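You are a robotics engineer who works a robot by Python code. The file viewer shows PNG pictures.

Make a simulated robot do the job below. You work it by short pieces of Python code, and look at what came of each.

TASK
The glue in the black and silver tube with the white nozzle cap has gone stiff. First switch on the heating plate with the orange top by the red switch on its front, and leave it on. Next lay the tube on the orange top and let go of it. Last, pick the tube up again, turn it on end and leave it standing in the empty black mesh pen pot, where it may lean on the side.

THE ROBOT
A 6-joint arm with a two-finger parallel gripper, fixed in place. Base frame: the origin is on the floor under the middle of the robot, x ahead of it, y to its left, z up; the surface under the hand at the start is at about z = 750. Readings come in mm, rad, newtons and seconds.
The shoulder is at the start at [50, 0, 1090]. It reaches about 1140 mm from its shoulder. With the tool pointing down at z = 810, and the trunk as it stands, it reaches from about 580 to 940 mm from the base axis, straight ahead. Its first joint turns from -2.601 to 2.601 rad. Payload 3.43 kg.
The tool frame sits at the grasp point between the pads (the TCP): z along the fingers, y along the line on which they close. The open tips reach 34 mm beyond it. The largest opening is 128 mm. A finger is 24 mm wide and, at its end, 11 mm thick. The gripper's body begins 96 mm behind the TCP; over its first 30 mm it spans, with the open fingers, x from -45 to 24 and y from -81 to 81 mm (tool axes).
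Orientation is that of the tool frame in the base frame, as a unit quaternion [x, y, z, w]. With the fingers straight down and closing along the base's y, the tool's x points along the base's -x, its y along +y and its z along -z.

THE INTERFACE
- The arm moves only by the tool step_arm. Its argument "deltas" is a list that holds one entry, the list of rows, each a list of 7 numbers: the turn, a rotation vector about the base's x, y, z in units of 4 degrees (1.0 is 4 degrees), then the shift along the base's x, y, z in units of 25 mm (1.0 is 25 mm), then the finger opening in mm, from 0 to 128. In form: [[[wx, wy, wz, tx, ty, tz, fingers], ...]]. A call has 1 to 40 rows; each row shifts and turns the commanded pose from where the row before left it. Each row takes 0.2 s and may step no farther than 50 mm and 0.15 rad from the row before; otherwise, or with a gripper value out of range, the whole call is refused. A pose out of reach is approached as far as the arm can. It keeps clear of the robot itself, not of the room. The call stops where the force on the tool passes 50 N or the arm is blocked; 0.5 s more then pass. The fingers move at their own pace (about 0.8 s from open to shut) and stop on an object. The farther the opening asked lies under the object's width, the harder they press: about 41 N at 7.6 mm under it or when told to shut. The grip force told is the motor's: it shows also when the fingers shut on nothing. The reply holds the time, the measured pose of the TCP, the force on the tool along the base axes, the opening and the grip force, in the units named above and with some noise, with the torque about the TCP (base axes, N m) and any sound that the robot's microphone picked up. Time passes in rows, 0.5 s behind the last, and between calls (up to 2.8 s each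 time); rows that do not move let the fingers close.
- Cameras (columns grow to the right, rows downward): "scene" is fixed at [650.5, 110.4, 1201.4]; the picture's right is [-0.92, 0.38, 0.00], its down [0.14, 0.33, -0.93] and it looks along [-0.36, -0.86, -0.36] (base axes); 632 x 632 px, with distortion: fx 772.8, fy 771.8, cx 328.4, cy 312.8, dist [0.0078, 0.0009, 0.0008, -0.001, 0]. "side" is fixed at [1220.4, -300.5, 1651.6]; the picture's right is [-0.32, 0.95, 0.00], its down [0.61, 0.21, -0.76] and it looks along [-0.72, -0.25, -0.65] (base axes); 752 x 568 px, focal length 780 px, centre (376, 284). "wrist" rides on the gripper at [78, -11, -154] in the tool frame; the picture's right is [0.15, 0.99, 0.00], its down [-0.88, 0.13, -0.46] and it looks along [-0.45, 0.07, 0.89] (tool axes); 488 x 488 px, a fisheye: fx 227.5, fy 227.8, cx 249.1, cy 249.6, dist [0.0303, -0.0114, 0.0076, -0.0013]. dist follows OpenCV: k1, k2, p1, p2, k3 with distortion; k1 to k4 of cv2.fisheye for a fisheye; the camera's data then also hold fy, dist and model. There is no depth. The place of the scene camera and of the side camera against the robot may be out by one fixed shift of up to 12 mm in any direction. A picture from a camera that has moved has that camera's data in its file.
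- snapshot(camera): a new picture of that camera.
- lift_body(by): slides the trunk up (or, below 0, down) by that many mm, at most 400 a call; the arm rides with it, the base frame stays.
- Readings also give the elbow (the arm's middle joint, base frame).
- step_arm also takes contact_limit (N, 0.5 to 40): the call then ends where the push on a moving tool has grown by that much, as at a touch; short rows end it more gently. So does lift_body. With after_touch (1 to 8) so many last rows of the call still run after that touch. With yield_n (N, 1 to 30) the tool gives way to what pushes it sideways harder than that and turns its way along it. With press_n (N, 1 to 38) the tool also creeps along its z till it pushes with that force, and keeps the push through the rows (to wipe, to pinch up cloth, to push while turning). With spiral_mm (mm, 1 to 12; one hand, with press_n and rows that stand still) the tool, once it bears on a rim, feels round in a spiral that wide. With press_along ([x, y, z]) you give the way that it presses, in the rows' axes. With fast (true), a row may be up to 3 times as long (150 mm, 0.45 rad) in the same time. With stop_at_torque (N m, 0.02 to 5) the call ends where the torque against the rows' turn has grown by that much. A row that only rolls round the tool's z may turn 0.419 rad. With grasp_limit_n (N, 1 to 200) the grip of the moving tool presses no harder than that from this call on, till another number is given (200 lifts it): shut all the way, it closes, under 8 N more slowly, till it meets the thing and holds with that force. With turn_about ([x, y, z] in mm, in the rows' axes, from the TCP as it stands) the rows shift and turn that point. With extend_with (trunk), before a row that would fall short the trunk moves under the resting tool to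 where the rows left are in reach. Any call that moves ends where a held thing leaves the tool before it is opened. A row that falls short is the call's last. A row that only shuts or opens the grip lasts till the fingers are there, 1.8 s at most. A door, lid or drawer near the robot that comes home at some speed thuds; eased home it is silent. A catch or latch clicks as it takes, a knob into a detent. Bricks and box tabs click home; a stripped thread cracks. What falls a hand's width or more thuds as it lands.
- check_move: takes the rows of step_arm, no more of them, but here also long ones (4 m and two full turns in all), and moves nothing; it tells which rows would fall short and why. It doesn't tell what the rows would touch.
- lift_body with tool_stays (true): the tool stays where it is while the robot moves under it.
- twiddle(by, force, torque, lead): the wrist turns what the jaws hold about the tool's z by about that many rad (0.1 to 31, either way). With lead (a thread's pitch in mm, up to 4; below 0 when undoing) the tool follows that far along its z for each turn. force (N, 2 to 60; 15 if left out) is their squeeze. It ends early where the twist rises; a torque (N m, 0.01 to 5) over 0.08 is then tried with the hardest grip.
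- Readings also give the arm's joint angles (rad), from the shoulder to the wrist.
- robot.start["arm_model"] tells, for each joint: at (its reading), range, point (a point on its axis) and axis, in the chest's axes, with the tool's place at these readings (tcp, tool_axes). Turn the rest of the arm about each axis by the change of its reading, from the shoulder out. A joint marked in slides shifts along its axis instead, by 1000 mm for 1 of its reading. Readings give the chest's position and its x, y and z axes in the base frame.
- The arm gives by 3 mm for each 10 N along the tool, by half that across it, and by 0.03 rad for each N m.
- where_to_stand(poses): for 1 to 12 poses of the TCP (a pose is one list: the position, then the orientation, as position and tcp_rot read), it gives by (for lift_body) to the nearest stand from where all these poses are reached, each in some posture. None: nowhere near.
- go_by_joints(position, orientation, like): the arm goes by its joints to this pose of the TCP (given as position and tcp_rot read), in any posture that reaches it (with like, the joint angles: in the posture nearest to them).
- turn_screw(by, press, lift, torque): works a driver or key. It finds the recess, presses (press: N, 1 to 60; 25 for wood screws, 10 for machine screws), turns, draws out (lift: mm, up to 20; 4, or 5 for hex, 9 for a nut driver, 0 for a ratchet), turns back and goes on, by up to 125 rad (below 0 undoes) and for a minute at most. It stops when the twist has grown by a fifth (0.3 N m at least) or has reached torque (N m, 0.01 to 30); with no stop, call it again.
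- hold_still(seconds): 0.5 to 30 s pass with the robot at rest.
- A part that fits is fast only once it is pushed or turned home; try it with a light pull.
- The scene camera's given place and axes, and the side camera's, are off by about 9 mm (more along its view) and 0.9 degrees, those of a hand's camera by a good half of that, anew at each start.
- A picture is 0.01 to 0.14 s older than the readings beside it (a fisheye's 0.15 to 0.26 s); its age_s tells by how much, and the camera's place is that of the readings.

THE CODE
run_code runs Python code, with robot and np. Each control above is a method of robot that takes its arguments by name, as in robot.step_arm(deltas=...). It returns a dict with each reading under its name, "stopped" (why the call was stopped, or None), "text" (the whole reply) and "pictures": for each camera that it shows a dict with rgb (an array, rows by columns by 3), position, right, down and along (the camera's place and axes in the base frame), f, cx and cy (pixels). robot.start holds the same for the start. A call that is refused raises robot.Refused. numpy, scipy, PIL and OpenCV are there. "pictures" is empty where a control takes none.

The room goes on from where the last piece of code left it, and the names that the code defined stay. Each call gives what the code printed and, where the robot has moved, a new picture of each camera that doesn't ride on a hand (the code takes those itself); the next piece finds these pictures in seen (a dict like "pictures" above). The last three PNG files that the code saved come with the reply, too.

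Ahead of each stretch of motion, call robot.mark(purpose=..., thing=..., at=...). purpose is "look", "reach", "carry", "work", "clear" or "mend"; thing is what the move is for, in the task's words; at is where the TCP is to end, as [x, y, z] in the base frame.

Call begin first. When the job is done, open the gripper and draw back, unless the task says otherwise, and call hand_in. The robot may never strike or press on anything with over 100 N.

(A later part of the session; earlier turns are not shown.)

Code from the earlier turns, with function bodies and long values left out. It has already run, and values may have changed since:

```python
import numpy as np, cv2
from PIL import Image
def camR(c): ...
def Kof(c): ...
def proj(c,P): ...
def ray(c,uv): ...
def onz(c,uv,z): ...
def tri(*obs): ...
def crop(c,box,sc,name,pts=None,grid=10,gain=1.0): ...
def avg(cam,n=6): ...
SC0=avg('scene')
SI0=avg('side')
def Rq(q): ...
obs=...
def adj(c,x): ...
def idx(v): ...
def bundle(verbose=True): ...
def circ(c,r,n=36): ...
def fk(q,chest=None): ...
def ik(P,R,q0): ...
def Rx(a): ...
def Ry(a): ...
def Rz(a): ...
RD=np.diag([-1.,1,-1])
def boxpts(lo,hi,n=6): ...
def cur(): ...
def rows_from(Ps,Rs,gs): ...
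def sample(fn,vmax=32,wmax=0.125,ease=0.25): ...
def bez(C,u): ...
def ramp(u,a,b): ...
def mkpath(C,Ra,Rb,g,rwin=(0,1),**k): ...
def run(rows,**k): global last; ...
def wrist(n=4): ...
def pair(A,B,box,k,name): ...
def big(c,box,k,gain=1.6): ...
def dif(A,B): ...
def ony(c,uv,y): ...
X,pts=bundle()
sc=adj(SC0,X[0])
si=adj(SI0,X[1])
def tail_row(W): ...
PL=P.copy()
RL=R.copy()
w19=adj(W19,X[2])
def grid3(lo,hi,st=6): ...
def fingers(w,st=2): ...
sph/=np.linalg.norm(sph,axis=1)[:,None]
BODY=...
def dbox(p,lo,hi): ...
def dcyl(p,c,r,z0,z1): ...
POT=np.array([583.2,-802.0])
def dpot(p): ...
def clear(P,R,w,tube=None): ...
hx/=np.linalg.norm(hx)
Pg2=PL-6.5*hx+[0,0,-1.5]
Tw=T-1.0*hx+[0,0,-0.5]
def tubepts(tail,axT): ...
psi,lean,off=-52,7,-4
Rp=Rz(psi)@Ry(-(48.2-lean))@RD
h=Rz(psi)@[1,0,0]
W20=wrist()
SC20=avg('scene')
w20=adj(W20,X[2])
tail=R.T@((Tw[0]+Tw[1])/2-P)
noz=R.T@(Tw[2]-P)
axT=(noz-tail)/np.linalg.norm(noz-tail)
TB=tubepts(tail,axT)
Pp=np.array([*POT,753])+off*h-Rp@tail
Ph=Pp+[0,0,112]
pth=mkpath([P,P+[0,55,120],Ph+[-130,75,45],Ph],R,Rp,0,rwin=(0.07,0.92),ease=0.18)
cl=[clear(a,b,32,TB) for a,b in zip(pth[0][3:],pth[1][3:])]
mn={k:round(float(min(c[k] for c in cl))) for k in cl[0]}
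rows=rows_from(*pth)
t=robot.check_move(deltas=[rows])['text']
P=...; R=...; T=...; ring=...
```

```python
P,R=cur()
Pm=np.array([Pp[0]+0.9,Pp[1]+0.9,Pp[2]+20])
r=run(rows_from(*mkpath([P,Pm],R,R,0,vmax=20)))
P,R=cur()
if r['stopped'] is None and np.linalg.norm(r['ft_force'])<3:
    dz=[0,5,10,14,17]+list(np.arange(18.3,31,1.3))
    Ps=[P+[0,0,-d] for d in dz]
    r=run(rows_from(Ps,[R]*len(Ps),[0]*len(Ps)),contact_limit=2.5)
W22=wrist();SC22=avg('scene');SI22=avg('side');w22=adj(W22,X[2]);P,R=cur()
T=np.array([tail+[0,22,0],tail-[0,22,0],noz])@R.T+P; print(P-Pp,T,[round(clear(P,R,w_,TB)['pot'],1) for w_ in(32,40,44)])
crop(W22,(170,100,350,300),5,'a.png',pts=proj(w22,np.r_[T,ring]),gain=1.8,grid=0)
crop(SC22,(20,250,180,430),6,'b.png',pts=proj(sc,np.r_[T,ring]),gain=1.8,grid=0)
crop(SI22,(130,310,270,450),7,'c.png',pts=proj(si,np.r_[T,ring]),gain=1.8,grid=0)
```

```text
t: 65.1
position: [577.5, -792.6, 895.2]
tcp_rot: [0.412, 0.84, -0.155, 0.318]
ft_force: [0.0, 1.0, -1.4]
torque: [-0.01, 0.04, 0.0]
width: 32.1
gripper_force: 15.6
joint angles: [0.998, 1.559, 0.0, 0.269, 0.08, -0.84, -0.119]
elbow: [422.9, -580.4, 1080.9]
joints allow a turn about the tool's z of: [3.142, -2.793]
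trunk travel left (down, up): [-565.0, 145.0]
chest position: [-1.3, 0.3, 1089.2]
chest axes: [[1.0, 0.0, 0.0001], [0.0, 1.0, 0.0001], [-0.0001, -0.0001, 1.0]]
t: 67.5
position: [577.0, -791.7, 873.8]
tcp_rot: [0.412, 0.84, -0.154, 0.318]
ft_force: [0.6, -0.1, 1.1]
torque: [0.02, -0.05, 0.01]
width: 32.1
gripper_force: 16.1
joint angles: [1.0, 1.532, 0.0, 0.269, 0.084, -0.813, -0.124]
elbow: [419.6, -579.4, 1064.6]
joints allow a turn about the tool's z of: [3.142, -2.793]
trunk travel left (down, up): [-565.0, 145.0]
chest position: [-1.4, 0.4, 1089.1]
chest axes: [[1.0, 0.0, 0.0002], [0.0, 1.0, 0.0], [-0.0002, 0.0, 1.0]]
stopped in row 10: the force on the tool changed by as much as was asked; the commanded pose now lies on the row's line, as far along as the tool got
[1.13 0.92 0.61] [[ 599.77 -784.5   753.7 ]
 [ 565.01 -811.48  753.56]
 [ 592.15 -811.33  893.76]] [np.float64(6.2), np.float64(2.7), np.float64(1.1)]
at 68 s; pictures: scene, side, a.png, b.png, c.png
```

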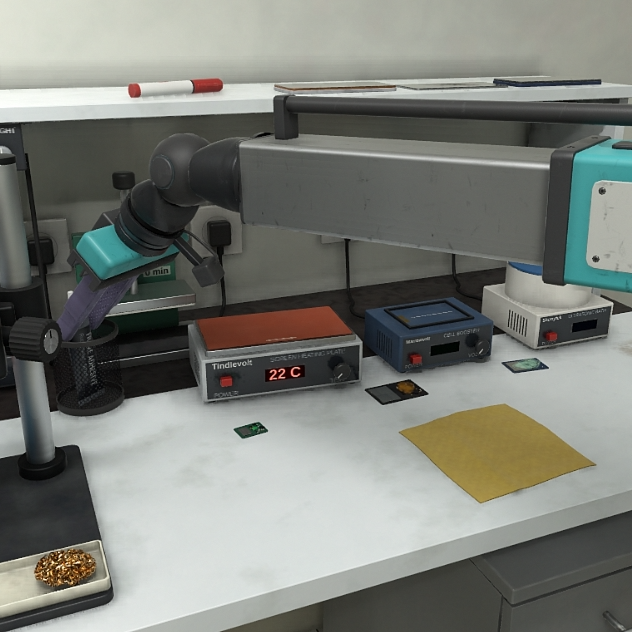

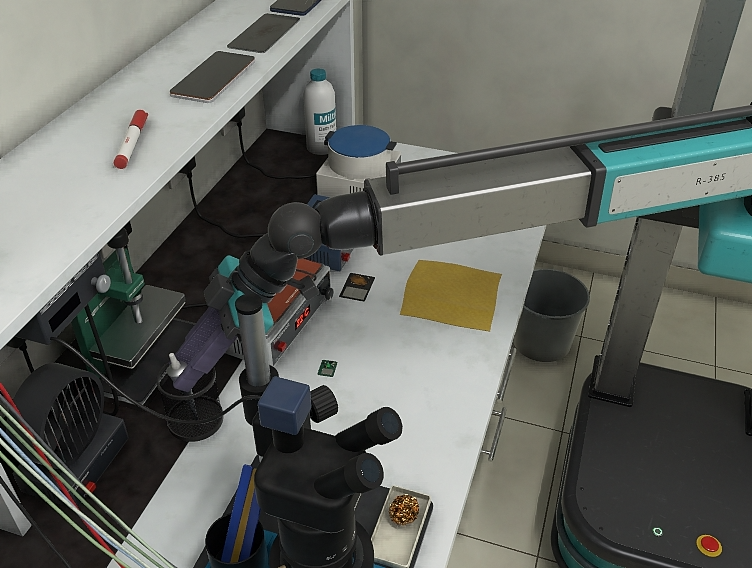

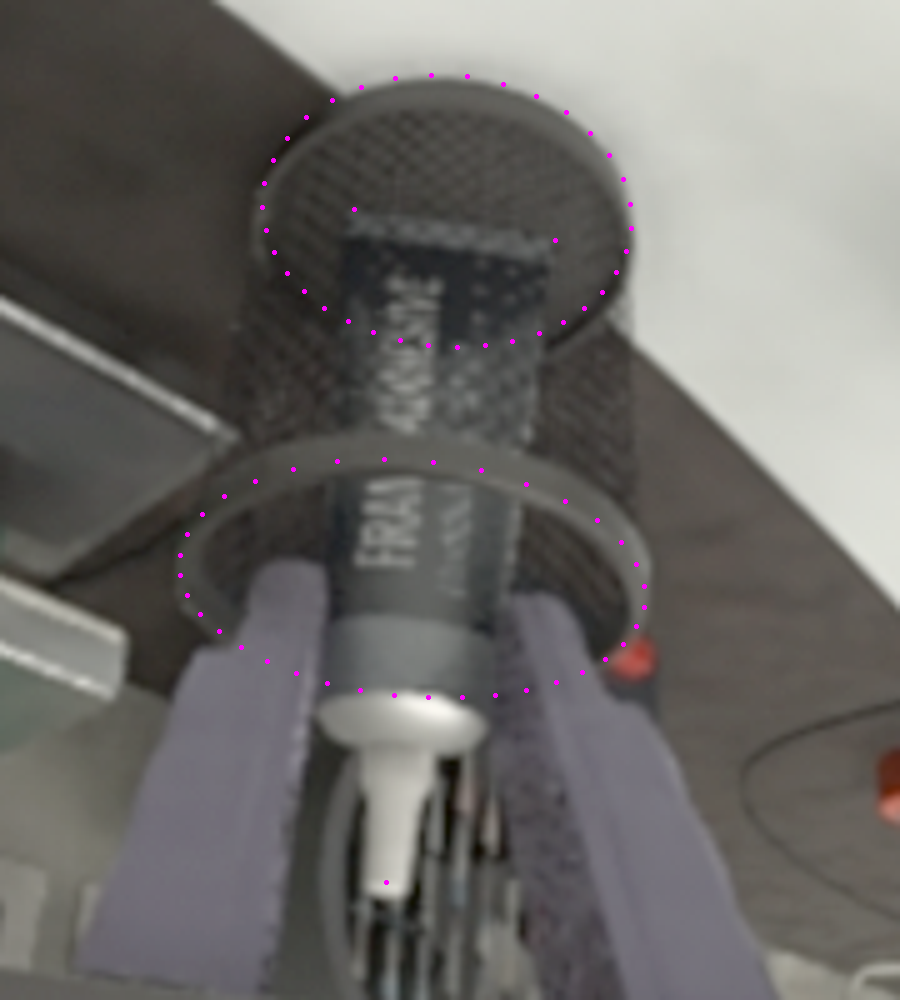

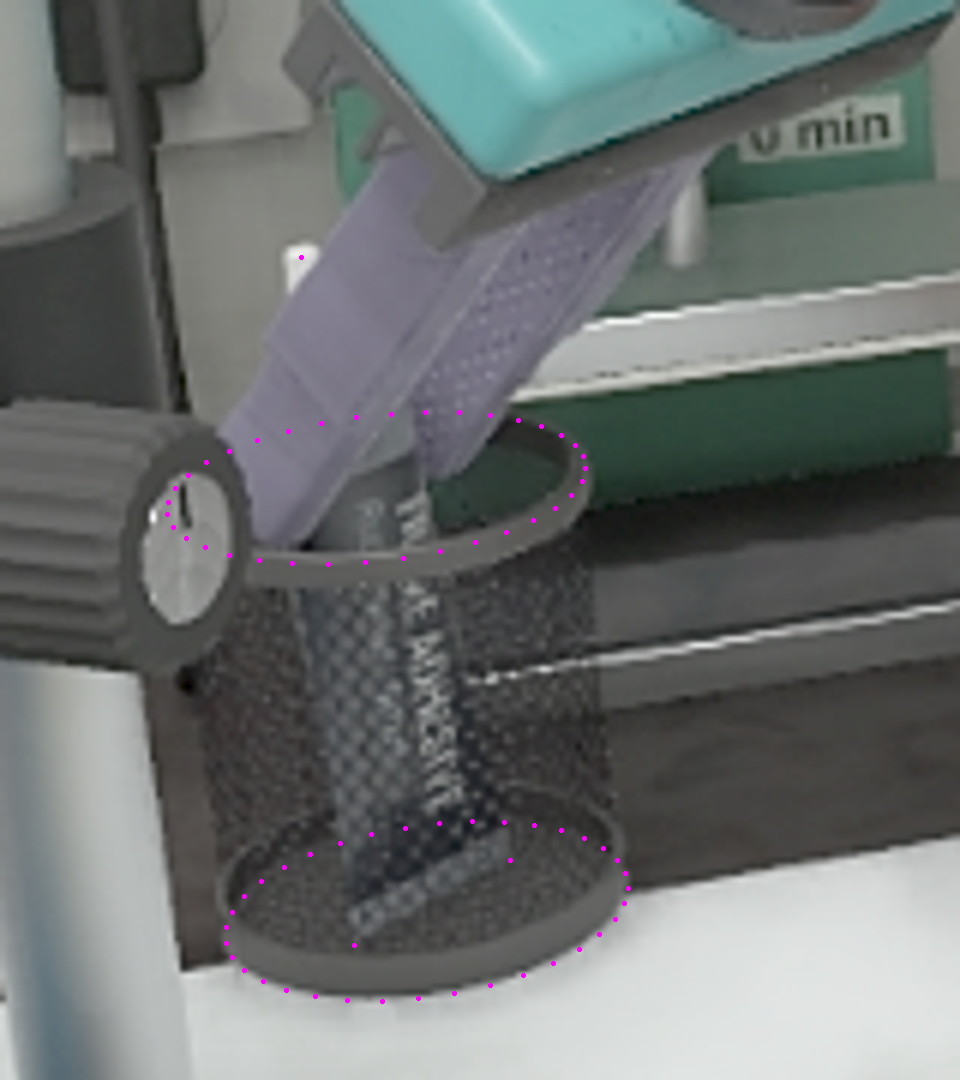

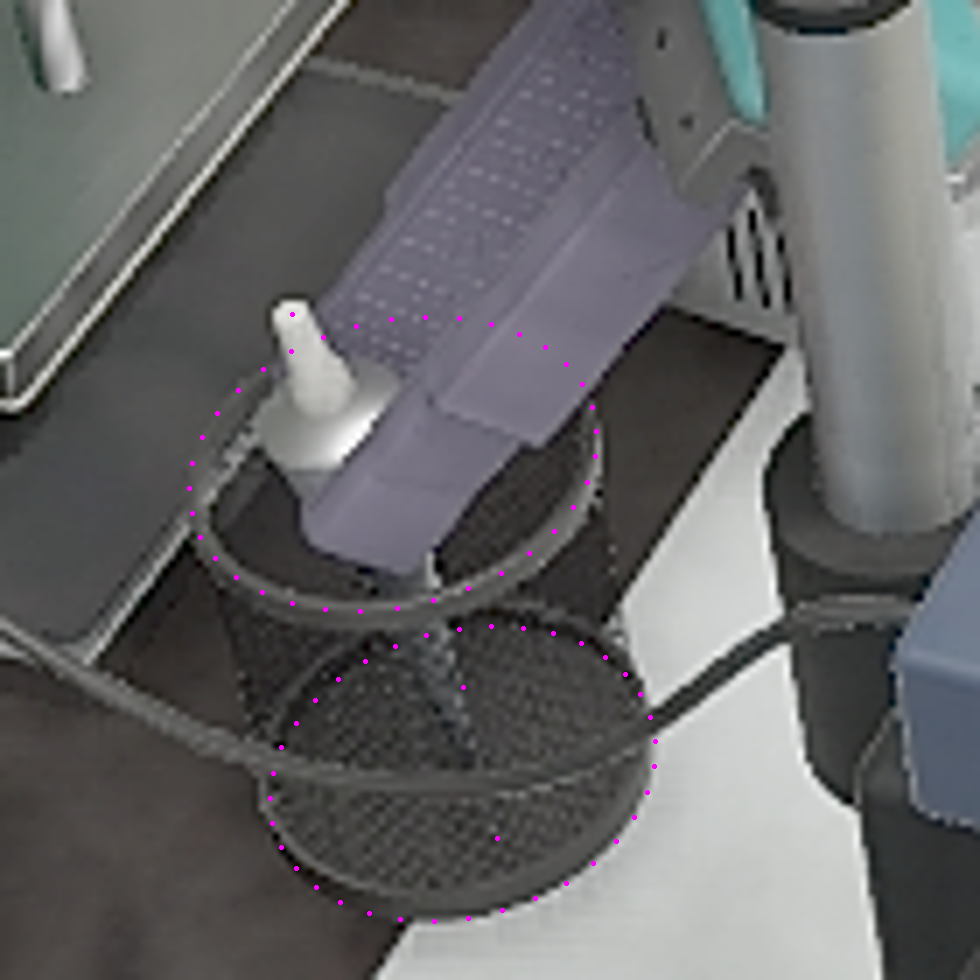

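```python
P,R=cur(); zt=R[:,2]
Pe=np.array([475,-675,975.])
pth=mkpath([P,P-55*zt+[0,0,15],Pe],R,R,lambda u:39 if u<0.3 else 70,vmax=24,ease=0.3)
cl=[clear(a,b,g) for a,b,g in zip(*pth)]; print({k:round(float(min(c[k] for c in cl)),1) for k in cl[0]})
rows=[[0,0,0,0,0,0,39]]*2+rows_from(*pth)
t=robot.check_move(deltas=[rows])['text'];print(t)
robot.mark(purpose='clear',thing='glue tube standing in the black mesh pen pot',at=Pe.tolist())
r=run(rows)
W23=wrist();SC23=avg('scene');SI23=avg('side');w23=adj(W23,X[2])
crop(W23,(190,130,330,270),7,'a.png',pts=proj(w23,ring),gain=1.8,grid=10)
crop(SC23,(20,270,160,430),7,'b.png',pts=proj(sc,ring),gain=1.8,grid=10)
crop(SI23,(130,330,250,450),8,'c.png',pts=proj(si,ring),gain=1.8,grid=10)
```

```text
{'shelf': 95.5, 'post': 44.5, 'mic': 58.9, 'light': 29.8, 'press': 44.8, 'plate': 91.5, 'pot': 3.1, 'pot_t': 169.6}
every row is in reach
t: 71.1
position: [474.1, -675.2, 976.4]
tcp_rot: [0.412, 0.839, -0.156, 0.319]
ft_force: [0.6, 0.6, 0.1]
torque: [-0.02, -0.01, 0.0]
width: 69.9
gripper_force: 0.1
joint angles: [1.037, 1.682, 0.0, 0.12, 0.103, -0.965, -0.152]
elbow: [322.9, -462.2, 1148.8]
joints allow a turn about the tool's z of: [3.142, -2.793]
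trunk travel left (down, up): [-565.0, 145.0]
chest position: [-1.4, 0.4, 1089.2]
chest axes: [[1.0, 0.0, 0.0002], [0.0, 1.0, 0.0], [-0.0002, 0.0, 1.0]]
at 71 s; pictures: scene, side, a.png, b.png, c.png
```

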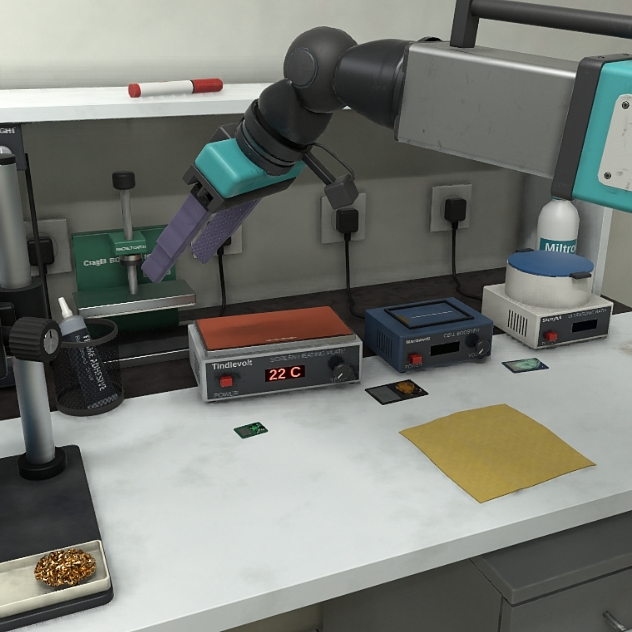

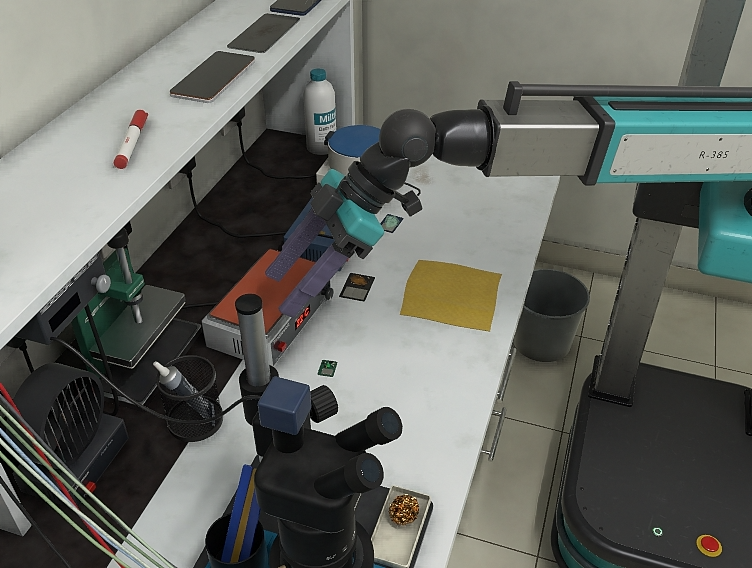

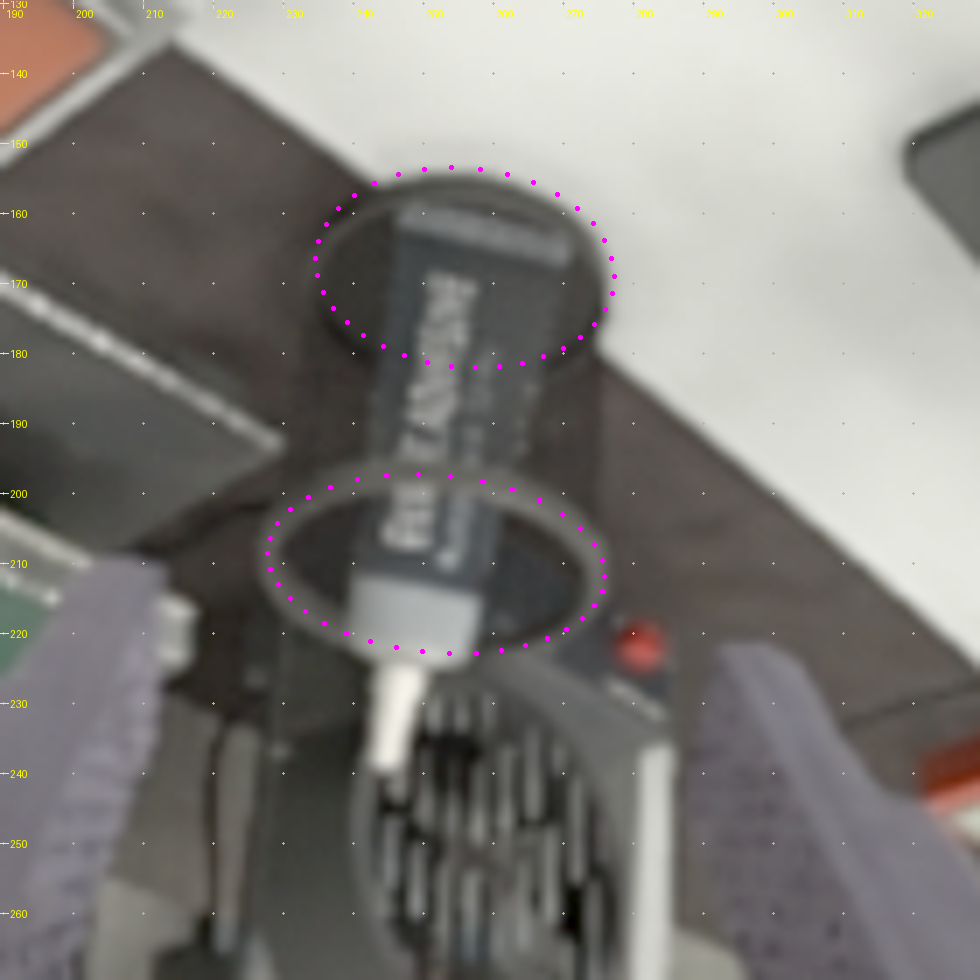

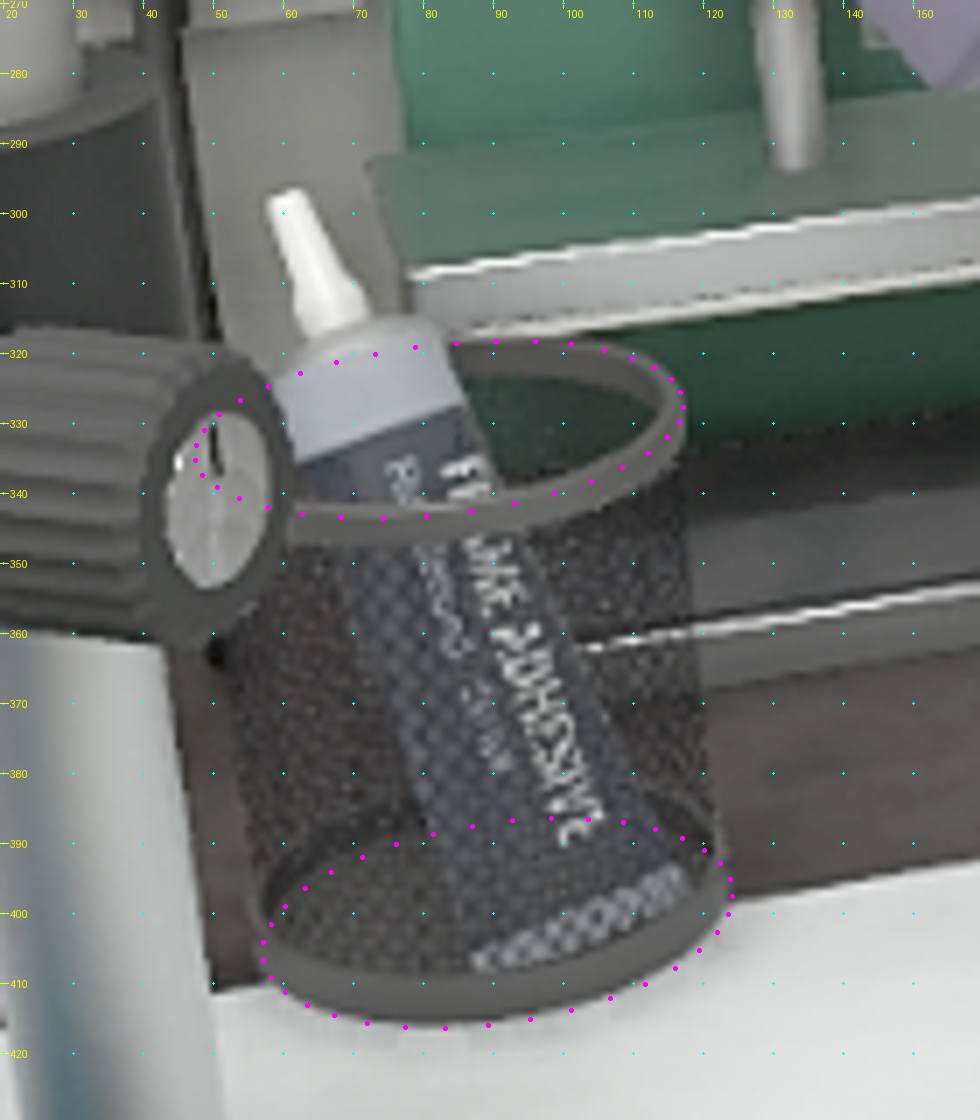

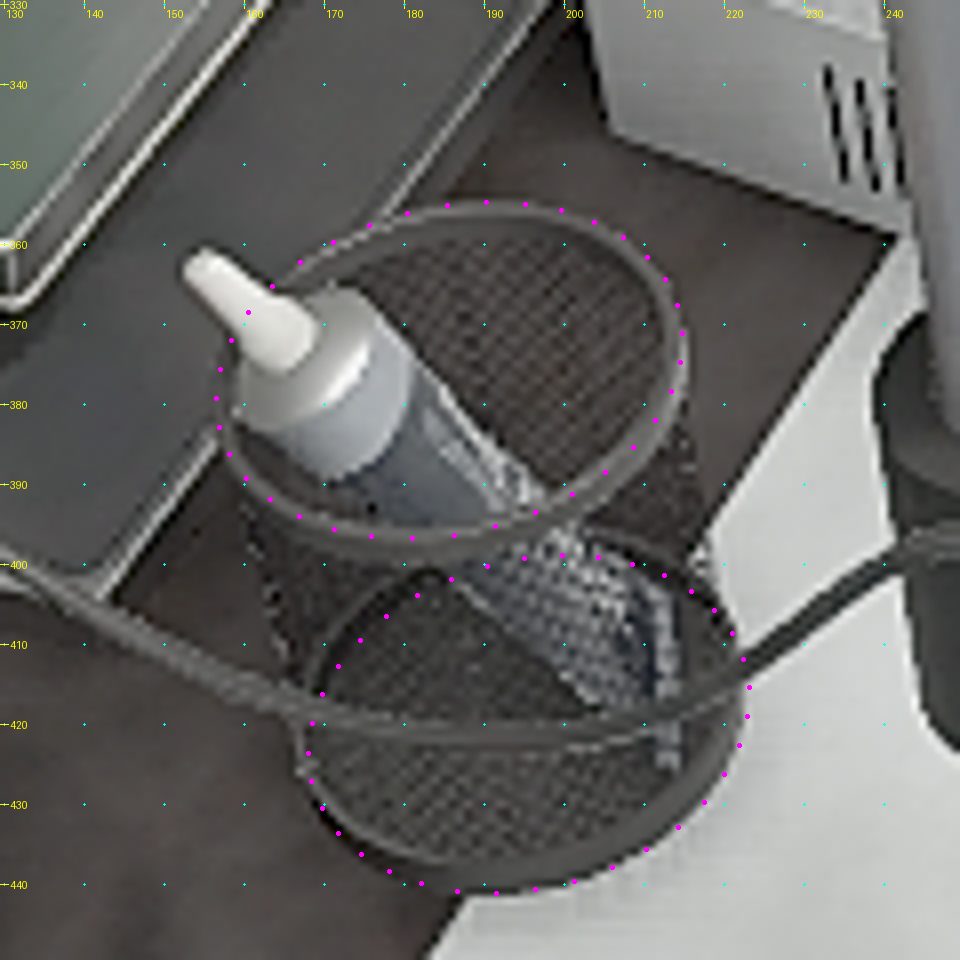

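```python
n_=tri((sc,(60,297.5)),(si,(154.3,362.3)),(w23,(244.5,239.3)));t_=tri((sc,(102.5,403.5)),(si,(214.3,414.5)),(w23,(259,160.5)))
d=n_[0]-t_[0];print(n_,t_,np.linalg.norm(d),np.degrees(np.arccos(d[2]/np.linalg.norm(d))))
A={n:onz(si,obs[n]['si'],821) for n in('o1','o2','o3')};Bn={n:onz(si,uv,821) for n,uv in dict(o1=(208.7,313.7),o2=(269.3,248),o3=(321.3,263.5)).items()}
print('plate centre shift',(Bn['o1']+Bn['o3']-A['o1']-A['o3'])/2,'switch end',(Bn['o1']+Bn['o3']-Bn['o2'])-(A['o1']+A['o3']-A['o2']))
SC24=avg('scene');SI24=avg('side')
print('still?',np.abs(SC24['rgb'][280:430,40:140].astype(int)-SC23['rgb'][280:430,40:140]).max())
Image.fromarray(np.hstack([dif(SC0,SC24)[:568],dif(SI0,SI24)])).save('a.png')
```

```text
(array([ 602.56, -834.57,  881.44]), [0.6, 0.7, 1.2]) (array([ 569.64, -778.75,  754.87]), [2.3, 1.1, 1.6]) 142.19224493329824 27.110907583865647
plate centre shift [ 4.28 -8.64 -0.  ] switch end [  9.29 -19.44   0.  ]
still? 2
at 71 s; pictures: a.png
```

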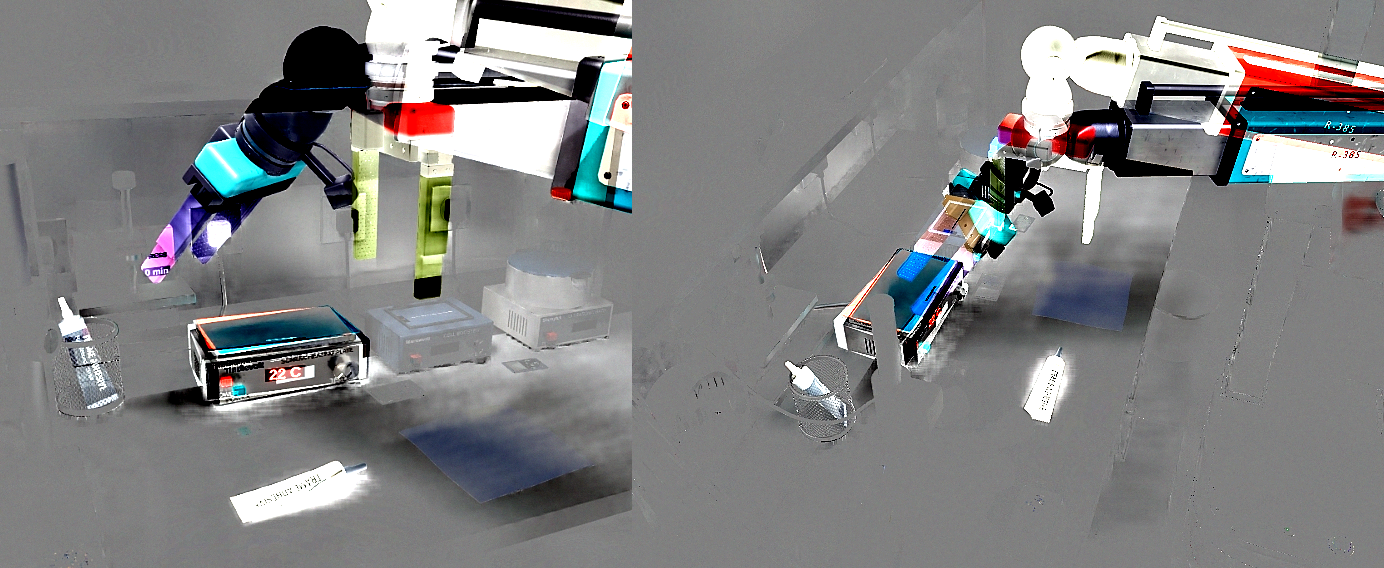

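Request:
hand_in()

```text
Handed in.
```

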